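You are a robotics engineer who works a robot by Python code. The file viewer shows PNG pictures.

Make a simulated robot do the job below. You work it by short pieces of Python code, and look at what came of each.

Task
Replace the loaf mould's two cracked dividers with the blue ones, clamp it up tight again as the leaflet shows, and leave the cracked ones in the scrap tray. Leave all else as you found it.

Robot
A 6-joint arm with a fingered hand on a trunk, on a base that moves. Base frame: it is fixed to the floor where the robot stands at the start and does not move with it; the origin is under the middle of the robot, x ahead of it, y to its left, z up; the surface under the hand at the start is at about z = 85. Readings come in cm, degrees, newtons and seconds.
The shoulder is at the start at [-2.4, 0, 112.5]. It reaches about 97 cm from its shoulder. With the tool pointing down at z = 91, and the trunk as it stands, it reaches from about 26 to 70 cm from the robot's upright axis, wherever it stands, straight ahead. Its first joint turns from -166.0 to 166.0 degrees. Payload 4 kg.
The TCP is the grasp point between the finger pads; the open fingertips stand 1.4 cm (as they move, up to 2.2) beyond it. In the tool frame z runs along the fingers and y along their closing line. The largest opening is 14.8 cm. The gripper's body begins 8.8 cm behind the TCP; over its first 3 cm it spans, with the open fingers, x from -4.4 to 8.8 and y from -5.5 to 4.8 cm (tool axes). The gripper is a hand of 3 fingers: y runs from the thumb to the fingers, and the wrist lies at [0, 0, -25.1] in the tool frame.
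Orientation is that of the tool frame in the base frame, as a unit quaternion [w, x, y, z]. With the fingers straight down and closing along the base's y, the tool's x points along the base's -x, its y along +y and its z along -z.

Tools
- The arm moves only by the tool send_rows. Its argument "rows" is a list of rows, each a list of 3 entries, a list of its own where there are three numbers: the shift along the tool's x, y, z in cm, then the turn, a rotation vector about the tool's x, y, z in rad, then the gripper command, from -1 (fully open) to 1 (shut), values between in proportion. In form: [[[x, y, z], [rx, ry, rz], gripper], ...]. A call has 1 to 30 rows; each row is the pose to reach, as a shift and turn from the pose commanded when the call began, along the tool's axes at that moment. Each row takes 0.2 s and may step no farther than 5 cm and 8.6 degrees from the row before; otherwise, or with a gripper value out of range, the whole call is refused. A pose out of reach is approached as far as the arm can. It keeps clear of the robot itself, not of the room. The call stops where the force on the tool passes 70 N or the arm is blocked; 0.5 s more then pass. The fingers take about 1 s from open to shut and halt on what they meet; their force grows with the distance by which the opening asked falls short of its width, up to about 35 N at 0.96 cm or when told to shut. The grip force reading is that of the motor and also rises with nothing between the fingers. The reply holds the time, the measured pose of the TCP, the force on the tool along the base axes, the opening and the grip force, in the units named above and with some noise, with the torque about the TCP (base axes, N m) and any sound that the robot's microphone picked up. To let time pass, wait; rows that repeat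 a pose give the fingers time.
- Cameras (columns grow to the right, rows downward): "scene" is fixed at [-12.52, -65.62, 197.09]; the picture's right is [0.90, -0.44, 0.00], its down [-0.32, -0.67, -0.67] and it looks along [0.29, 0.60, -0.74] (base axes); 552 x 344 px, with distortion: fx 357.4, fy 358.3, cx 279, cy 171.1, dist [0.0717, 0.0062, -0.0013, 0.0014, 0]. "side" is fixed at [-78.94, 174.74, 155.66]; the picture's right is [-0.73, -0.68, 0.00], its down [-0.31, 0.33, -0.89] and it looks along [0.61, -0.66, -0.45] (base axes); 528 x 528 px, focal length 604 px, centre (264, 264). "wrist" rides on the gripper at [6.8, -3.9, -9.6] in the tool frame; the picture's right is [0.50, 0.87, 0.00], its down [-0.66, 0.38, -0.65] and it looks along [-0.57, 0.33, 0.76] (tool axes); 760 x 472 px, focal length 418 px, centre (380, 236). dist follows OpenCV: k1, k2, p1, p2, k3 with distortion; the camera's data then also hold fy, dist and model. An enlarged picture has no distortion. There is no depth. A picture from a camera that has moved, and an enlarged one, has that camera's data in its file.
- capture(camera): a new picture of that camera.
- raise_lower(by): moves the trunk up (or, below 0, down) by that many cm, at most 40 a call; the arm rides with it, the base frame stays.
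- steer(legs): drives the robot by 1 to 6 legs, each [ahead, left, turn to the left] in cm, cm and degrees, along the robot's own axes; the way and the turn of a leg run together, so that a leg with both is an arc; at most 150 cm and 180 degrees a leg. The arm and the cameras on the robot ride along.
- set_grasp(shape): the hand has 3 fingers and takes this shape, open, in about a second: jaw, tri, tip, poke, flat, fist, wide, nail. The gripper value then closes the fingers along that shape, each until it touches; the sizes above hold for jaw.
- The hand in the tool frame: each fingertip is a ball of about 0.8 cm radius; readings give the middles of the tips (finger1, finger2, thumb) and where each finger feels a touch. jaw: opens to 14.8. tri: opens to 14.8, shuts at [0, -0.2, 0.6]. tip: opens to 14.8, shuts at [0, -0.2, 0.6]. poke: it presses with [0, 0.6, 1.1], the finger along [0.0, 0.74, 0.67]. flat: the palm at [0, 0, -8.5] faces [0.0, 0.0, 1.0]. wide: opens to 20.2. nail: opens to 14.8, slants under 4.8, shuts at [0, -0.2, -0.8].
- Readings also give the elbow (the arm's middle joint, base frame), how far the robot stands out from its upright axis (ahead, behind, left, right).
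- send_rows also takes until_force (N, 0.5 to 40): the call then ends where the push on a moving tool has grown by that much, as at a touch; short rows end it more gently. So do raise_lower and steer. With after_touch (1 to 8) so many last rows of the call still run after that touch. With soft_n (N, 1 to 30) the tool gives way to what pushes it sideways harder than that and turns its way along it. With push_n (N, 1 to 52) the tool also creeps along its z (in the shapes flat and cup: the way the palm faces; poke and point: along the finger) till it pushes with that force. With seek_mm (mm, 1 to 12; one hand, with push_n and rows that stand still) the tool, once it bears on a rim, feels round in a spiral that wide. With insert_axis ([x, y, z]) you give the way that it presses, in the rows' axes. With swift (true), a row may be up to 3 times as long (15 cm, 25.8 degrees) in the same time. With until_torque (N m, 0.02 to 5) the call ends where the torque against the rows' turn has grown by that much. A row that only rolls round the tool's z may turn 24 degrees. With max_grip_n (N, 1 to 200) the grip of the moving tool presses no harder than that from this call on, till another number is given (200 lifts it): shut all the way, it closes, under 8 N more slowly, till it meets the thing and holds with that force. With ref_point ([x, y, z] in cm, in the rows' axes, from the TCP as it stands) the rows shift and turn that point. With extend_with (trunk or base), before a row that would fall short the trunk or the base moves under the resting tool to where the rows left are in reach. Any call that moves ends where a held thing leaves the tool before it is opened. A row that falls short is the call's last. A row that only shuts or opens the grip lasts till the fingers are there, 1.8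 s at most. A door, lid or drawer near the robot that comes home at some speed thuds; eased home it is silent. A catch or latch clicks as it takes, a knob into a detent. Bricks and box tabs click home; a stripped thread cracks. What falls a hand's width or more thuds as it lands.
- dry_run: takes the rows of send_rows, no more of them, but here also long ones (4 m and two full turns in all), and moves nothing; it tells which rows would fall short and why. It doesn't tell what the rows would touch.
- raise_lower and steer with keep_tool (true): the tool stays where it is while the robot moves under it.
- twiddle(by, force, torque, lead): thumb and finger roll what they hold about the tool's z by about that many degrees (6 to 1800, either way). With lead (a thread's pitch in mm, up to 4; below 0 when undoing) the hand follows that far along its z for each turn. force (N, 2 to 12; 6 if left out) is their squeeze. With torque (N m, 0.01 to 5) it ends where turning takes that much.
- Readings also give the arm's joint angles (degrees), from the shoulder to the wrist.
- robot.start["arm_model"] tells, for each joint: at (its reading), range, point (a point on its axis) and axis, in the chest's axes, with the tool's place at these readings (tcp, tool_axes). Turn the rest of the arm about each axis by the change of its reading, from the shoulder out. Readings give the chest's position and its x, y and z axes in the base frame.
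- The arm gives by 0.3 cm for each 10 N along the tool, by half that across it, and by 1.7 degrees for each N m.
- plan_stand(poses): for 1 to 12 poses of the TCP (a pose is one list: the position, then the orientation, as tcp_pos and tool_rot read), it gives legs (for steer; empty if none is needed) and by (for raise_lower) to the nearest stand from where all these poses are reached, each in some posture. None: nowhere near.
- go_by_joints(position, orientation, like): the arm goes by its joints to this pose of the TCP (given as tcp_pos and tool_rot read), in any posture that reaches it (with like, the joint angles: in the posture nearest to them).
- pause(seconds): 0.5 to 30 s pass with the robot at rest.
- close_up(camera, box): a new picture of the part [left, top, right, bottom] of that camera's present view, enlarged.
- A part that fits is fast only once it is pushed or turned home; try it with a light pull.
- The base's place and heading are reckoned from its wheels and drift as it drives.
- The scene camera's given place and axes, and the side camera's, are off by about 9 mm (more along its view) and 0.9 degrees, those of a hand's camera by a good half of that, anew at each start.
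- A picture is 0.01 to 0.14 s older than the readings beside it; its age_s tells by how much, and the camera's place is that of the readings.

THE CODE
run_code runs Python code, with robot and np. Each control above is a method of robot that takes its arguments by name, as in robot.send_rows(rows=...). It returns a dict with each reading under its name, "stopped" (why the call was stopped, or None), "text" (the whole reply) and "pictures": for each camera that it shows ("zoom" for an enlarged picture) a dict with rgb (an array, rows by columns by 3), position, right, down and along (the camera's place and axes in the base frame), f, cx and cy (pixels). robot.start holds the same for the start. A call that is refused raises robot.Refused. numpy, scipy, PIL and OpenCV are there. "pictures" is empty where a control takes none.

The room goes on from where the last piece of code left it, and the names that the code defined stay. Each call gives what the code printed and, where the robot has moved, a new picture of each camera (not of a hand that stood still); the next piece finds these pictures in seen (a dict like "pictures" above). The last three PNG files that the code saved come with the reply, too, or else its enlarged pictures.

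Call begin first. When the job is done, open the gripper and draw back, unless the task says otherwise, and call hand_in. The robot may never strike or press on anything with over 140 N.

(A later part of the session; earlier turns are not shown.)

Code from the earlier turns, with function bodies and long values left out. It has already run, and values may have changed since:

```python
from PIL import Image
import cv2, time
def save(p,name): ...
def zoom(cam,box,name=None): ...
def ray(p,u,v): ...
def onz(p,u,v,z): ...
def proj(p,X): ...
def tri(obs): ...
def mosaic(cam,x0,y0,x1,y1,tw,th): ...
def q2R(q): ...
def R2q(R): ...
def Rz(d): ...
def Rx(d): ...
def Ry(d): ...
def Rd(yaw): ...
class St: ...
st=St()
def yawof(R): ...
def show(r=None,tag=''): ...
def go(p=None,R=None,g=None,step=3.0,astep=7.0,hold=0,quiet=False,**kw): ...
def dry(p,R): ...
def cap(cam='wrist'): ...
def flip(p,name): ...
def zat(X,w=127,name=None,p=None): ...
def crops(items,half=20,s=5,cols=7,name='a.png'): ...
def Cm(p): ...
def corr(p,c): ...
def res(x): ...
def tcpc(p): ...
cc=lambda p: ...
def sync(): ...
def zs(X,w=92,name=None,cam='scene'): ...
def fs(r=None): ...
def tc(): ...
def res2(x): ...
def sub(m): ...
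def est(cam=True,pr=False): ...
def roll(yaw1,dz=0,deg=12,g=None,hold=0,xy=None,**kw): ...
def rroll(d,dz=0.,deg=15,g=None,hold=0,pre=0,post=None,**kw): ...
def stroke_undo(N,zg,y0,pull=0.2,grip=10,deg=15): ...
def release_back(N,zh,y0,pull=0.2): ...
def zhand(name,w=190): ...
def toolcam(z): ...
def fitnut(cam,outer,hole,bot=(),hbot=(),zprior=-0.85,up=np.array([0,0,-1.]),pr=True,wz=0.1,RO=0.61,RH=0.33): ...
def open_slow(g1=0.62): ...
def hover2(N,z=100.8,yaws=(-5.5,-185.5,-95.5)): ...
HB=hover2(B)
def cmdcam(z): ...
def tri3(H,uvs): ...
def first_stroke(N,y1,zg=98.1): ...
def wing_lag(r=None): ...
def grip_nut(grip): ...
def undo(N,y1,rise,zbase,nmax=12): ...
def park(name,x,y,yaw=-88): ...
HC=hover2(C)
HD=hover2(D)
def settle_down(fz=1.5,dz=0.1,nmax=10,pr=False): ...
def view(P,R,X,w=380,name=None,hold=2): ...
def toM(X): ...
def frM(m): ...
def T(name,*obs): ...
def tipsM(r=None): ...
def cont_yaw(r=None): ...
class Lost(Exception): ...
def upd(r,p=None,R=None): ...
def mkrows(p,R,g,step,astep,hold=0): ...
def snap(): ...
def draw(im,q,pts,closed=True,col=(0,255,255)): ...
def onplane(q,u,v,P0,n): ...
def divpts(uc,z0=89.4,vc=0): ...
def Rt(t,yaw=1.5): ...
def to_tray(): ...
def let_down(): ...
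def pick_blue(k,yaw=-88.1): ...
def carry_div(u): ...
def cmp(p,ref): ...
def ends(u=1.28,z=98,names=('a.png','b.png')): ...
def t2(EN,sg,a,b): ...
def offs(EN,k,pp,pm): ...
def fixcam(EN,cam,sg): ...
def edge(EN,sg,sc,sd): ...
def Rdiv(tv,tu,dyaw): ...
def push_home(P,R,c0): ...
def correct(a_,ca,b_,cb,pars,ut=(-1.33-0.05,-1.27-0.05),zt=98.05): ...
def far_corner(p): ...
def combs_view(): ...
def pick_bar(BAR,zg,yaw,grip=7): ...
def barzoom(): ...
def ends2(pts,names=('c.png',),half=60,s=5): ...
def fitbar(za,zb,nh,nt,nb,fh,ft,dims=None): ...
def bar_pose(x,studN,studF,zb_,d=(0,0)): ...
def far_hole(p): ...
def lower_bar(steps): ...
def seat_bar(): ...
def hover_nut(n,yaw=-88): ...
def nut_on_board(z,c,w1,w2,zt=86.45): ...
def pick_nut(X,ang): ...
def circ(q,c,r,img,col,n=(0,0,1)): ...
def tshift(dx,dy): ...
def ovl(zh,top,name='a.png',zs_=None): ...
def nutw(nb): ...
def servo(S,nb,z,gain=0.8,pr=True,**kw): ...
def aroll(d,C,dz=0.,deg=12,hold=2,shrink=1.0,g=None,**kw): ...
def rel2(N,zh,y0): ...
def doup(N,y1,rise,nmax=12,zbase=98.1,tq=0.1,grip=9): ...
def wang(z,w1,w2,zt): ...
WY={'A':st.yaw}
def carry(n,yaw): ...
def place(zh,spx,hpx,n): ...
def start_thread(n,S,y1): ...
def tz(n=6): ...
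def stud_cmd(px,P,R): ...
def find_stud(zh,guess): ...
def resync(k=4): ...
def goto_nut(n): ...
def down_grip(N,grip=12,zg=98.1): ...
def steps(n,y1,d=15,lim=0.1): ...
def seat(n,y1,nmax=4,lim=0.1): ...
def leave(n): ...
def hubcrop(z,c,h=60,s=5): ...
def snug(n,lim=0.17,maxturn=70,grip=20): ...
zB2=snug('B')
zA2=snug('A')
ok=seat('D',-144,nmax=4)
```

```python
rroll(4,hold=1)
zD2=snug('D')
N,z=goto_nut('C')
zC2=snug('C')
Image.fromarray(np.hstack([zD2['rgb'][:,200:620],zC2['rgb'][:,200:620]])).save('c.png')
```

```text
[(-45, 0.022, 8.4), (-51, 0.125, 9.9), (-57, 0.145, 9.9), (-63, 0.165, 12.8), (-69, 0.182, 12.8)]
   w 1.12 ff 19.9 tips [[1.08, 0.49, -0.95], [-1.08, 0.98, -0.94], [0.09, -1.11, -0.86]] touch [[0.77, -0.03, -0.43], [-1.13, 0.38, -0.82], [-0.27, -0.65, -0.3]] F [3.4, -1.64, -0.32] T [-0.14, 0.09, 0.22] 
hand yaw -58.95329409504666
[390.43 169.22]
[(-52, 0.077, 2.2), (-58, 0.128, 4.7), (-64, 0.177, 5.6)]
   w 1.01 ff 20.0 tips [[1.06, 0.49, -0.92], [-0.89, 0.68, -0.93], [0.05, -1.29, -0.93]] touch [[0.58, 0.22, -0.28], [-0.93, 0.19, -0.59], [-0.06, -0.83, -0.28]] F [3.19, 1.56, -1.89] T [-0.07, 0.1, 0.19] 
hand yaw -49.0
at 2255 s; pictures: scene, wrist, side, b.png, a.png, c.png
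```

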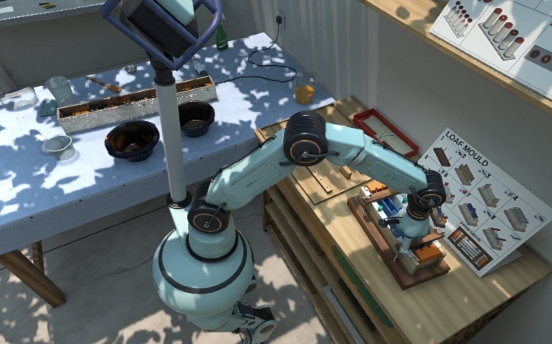

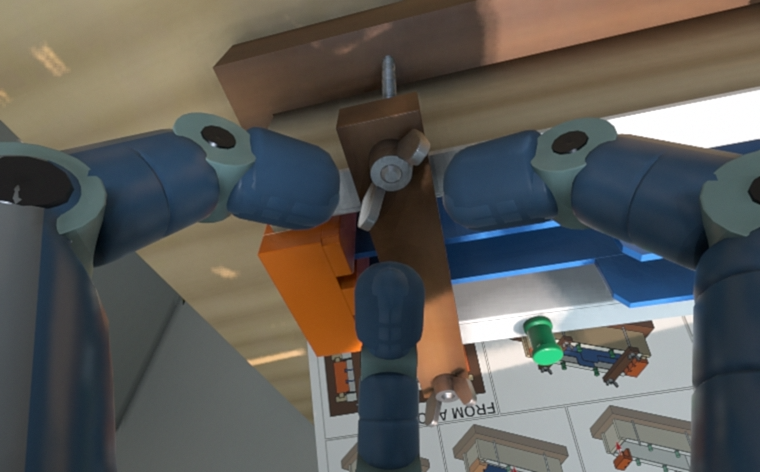

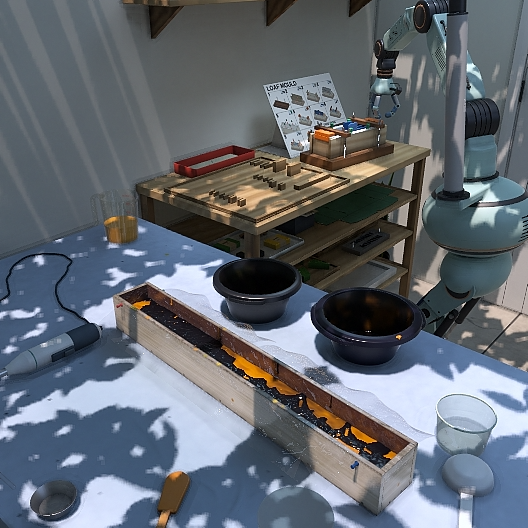

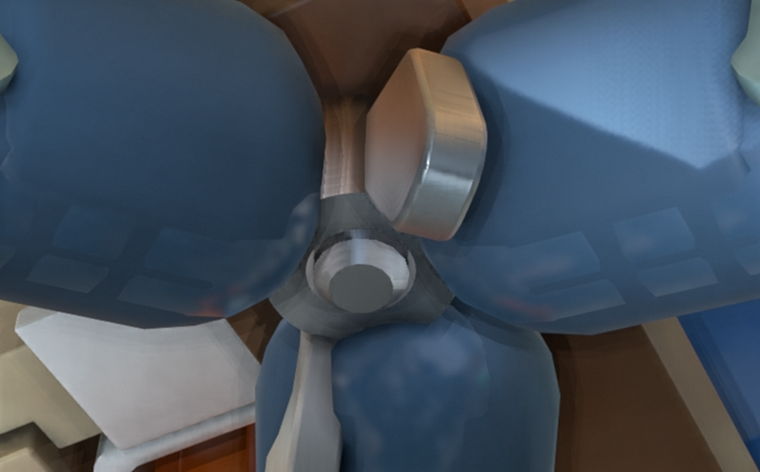

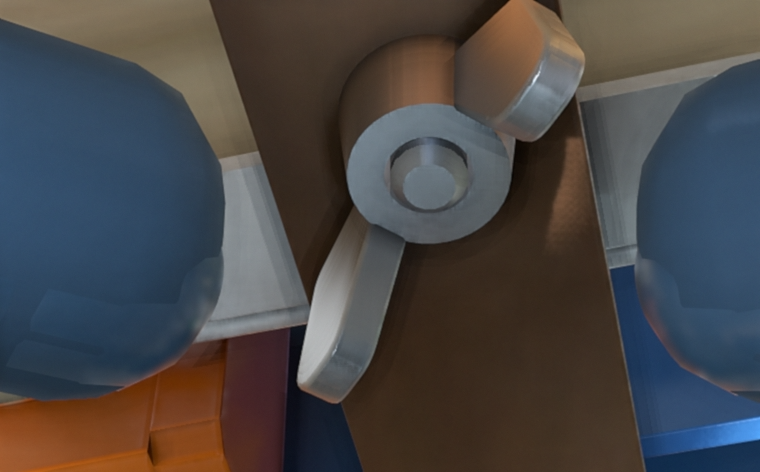

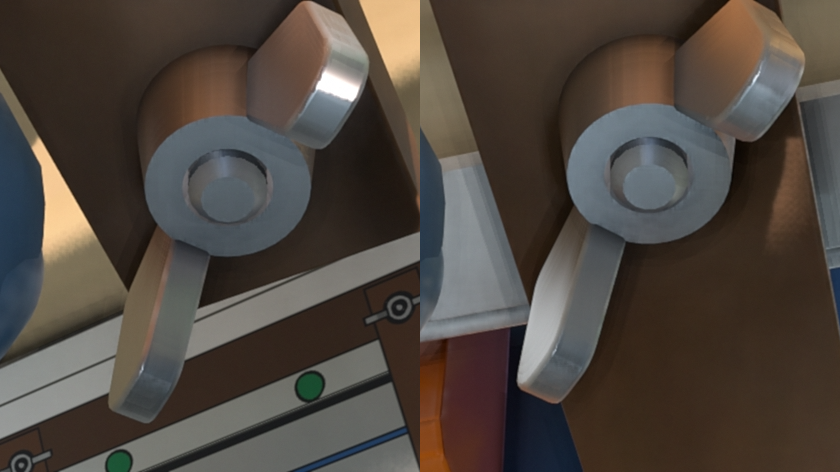

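```python
def hubc(z,guess):
    return hubcrop(z,guess,s=3)
cC=[int(v) for v in proj(cc(HC[0]),[47.57,-29.37,98.84])];cD=[int(v) for v in proj(cc(HD[0]),[61.04,-30.62,98.84])]
Image.fromarray(np.hstack([hubc(HC[0],cC),hubc(zC2,(429,175)),hubc(HD[0],cD),hubc(zD2,(427,187))])).save('c.png')
go([st.p[0],st.p[1],106],step=1.5,quiet=True)
go(g=-1,hold=3,quiet=True,max_grip_n=200)
go([50,-22,113],step=2.5,quiet=True)
rroll(-35.5-st.yaw,hold=2);est()
```

```text
at 2261 s; pictures: scene, wrist, side, c.png
```

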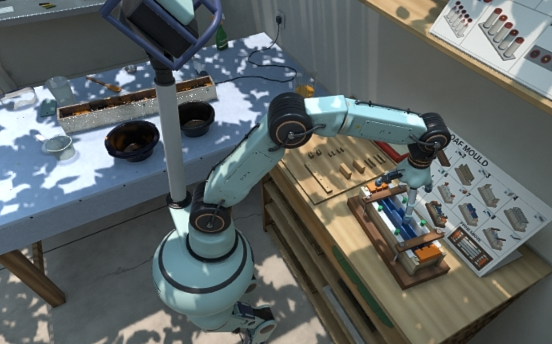

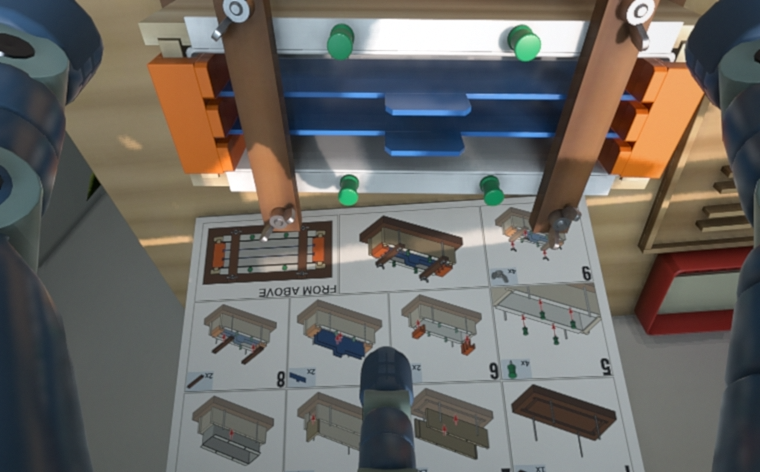

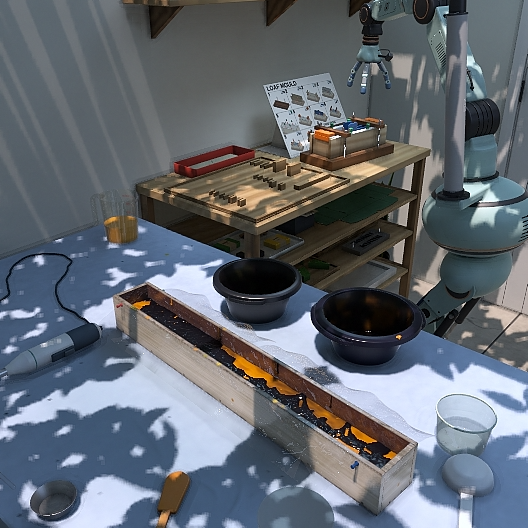

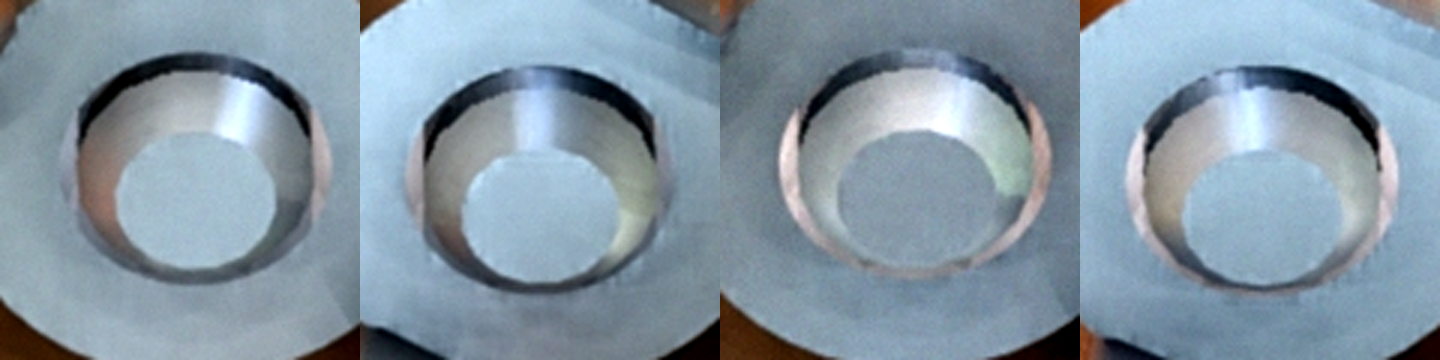

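```python
a=zoom('wrist',[120,0,440,200],None);b=zoom('wrist',[420,0,740,200],None)
Image.fromarray(np.vstack([a['rgb'],b['rgb']])).save('a.png')
go([50,5,113],step=3,quiet=True)
go([52,22,110],step=3,hold=2,quiet=True);est()
zoom('scene',[335,95,435,170],'b.png')
zoom('scene',[340,170,460,290],'c.png')
```

```text
at 2265 s; pictures: scene, wrist, side, a.png, b.png, c.png
```

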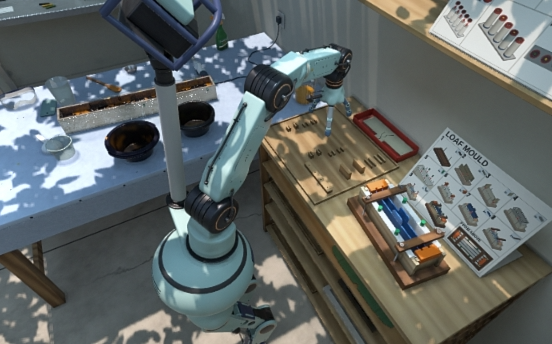

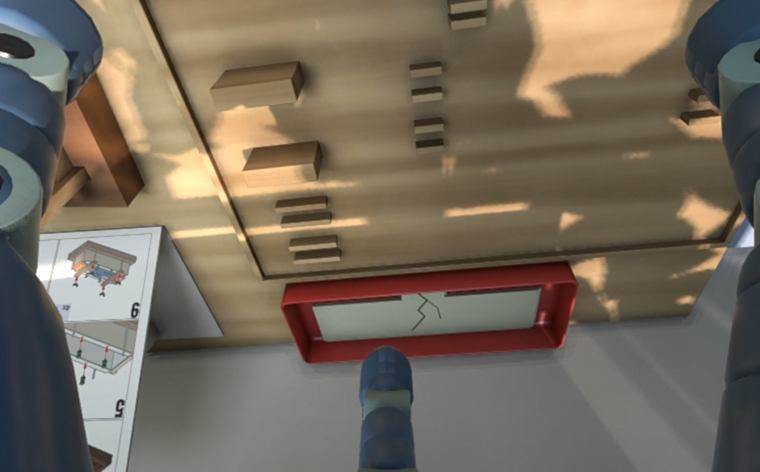

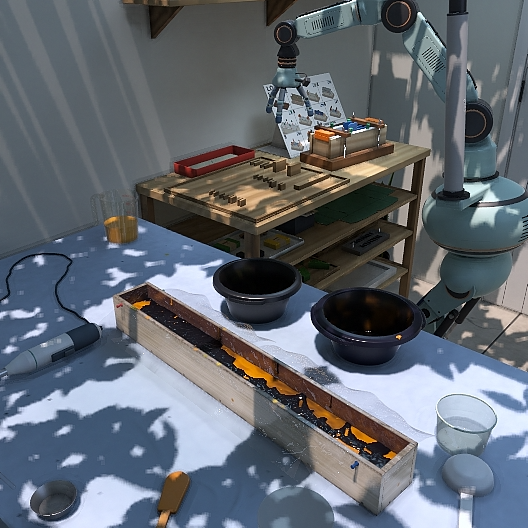

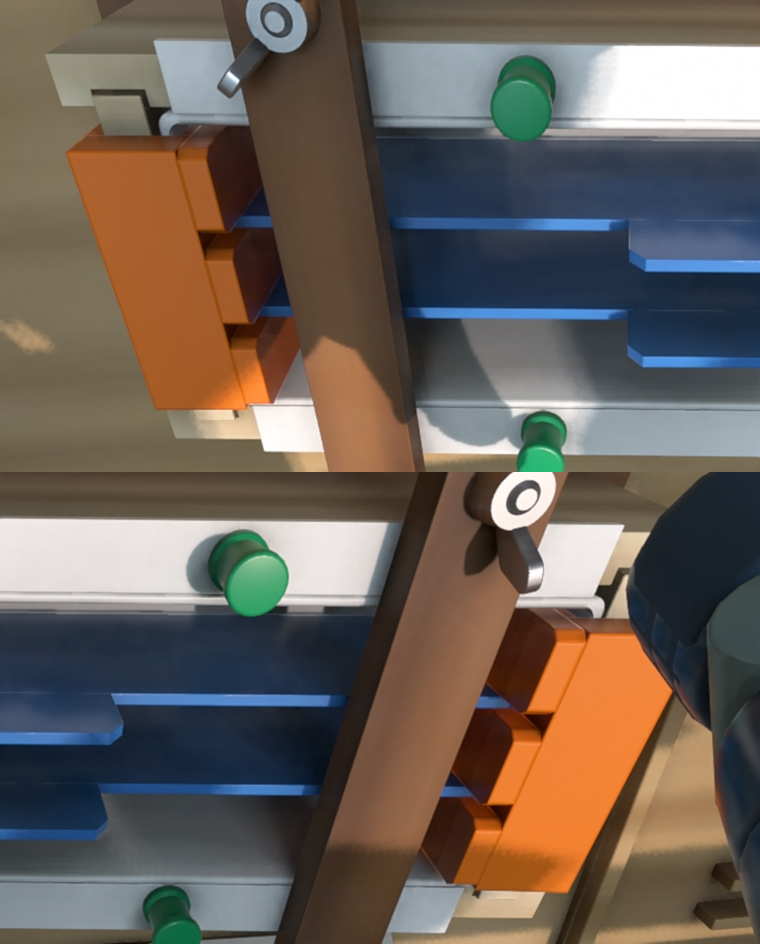

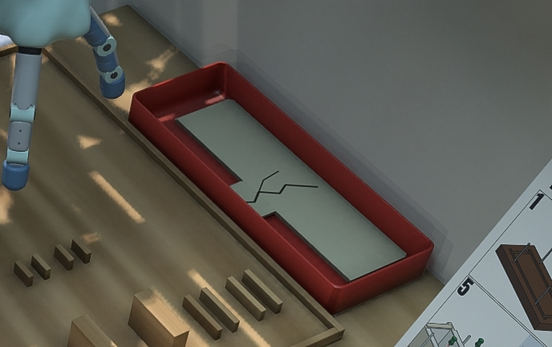

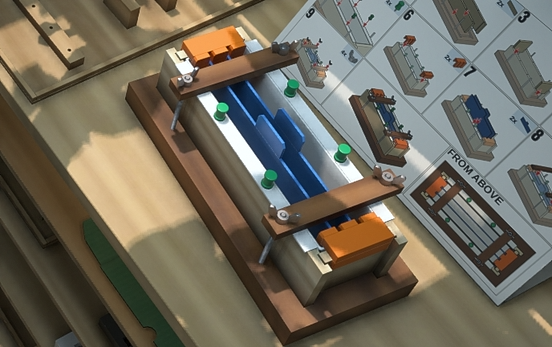

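```python
a=zoom('wrist',[280,255,440,355],None);b=zoom('wrist',[425,250,585,350],None)
Image.fromarray(np.vstack([a['rgb'],b['rgb']])).save('a.png')
go([46.8,11.9,114],step=3,quiet=True)
rroll(0-st.yaw,hold=2)
r=robot.pause(seconds=3)
s0=robot.start['pictures']['scene']['rgb'];s1=robot.capture(camera='scene')['pictures']['scene']['rgb']
Image.fromarray(cv2.resize(np.vstack([s0[60:320,230:552],s1[60:320,230:552]]),None,fx=2.5,fy=2.5,interpolation=cv2.INTER_CUBIC)).save('b.png')
print(r['text'])
```

```text
clock: 2270.5
tcp_pos: [46.93, 11.86, 113.86]
tool_rot: [0.001, 0.001, 1.0, -0.003]
contact_force: [0.2, 0.5, 0.3]
mean force: [-0.16, 0.03, -0.01]
torque: [-0.01, 0.02, -0.02]
grip_width: 14.79
finger_force: 0.0
shape: nail
fingertips: [[7.02, 4.11, 0.62], [-7.15, 4.03, 0.59], [0.04, -8.2, 0.68]]
joint angles: [-14.9, 13.4, 0.0, 88.0, -2.4, 71.3, -74.4]
elbow: [14.04, 3.14, 146.16]
trunk travel left (down, up): [-27.7, 4.0]
robot x, y, heading: [0.11, 0.19, -0.0]
stands out: [55.3, 27.7, 35.0, 26.0]
chest position: [-5.34, 0.02, 113.17]
chest axes: [[0.9915, 0.0, -0.1304], [0.0, 1.0, 0.0], [0.1304, 0.0, 0.9915]]
at 2271 s; pictures: scene, wrist, side, a.png, b.png
```

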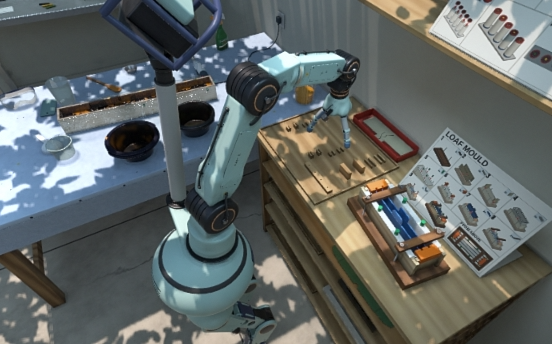

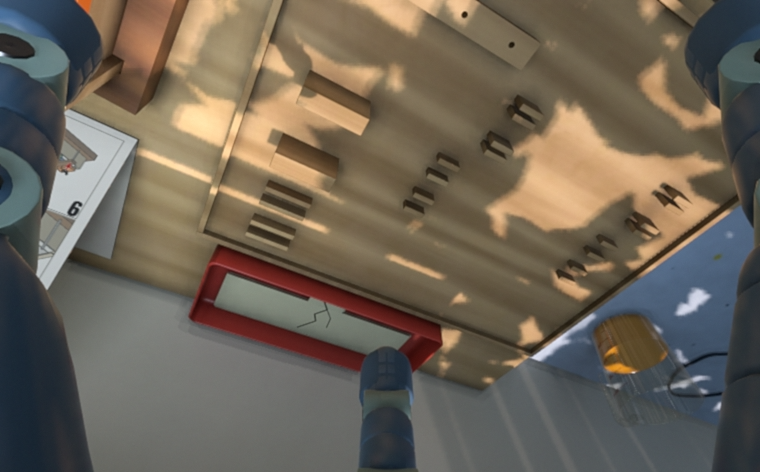

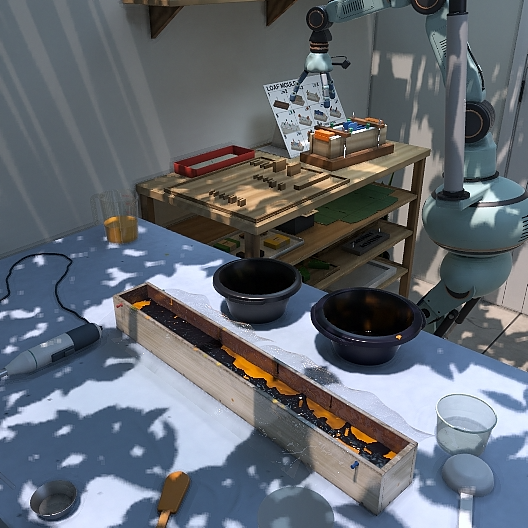

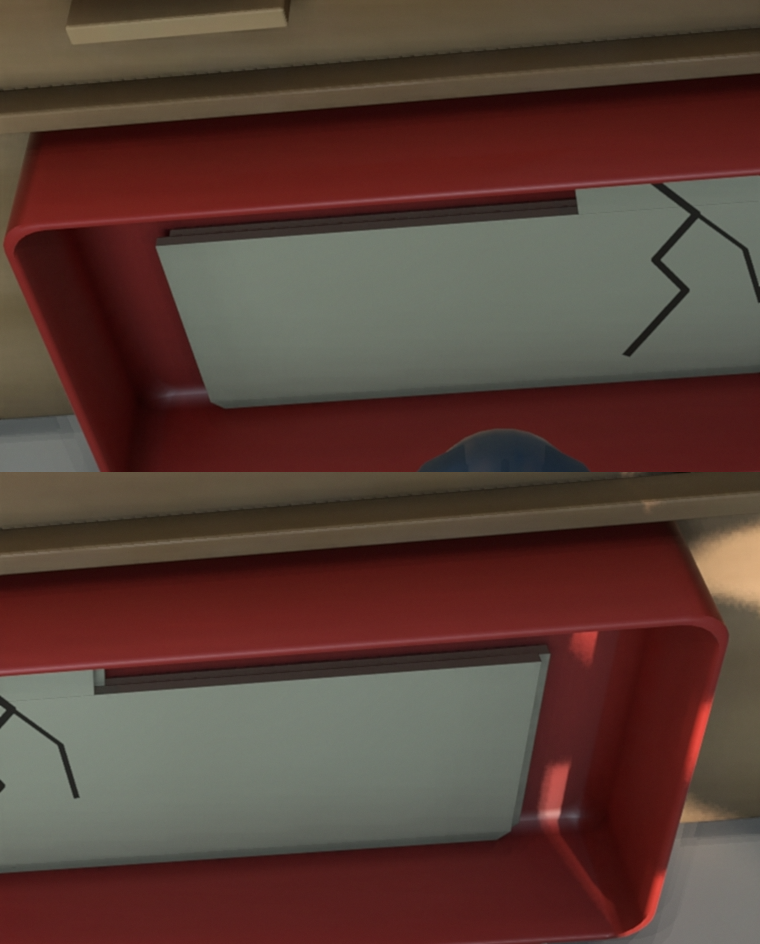

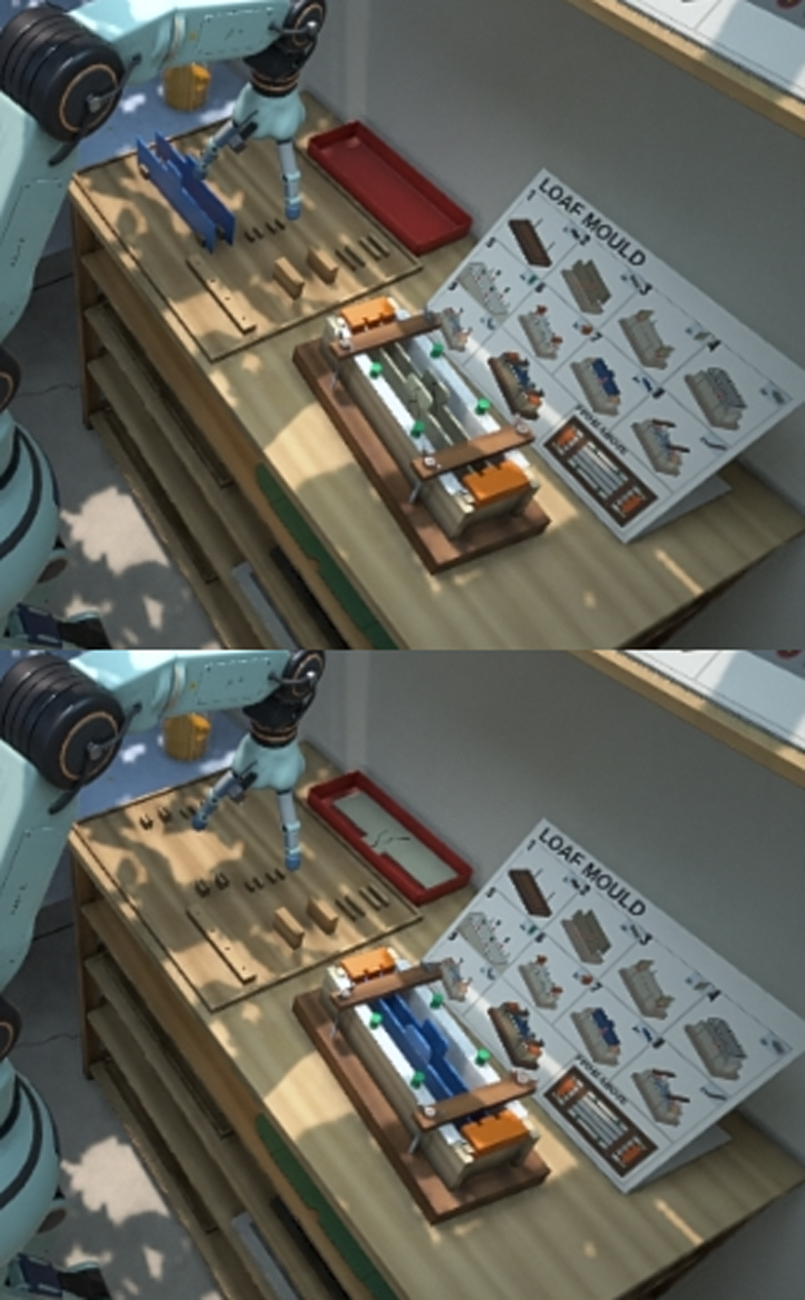

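Request:
hand_in()

```text
Handed in.
```

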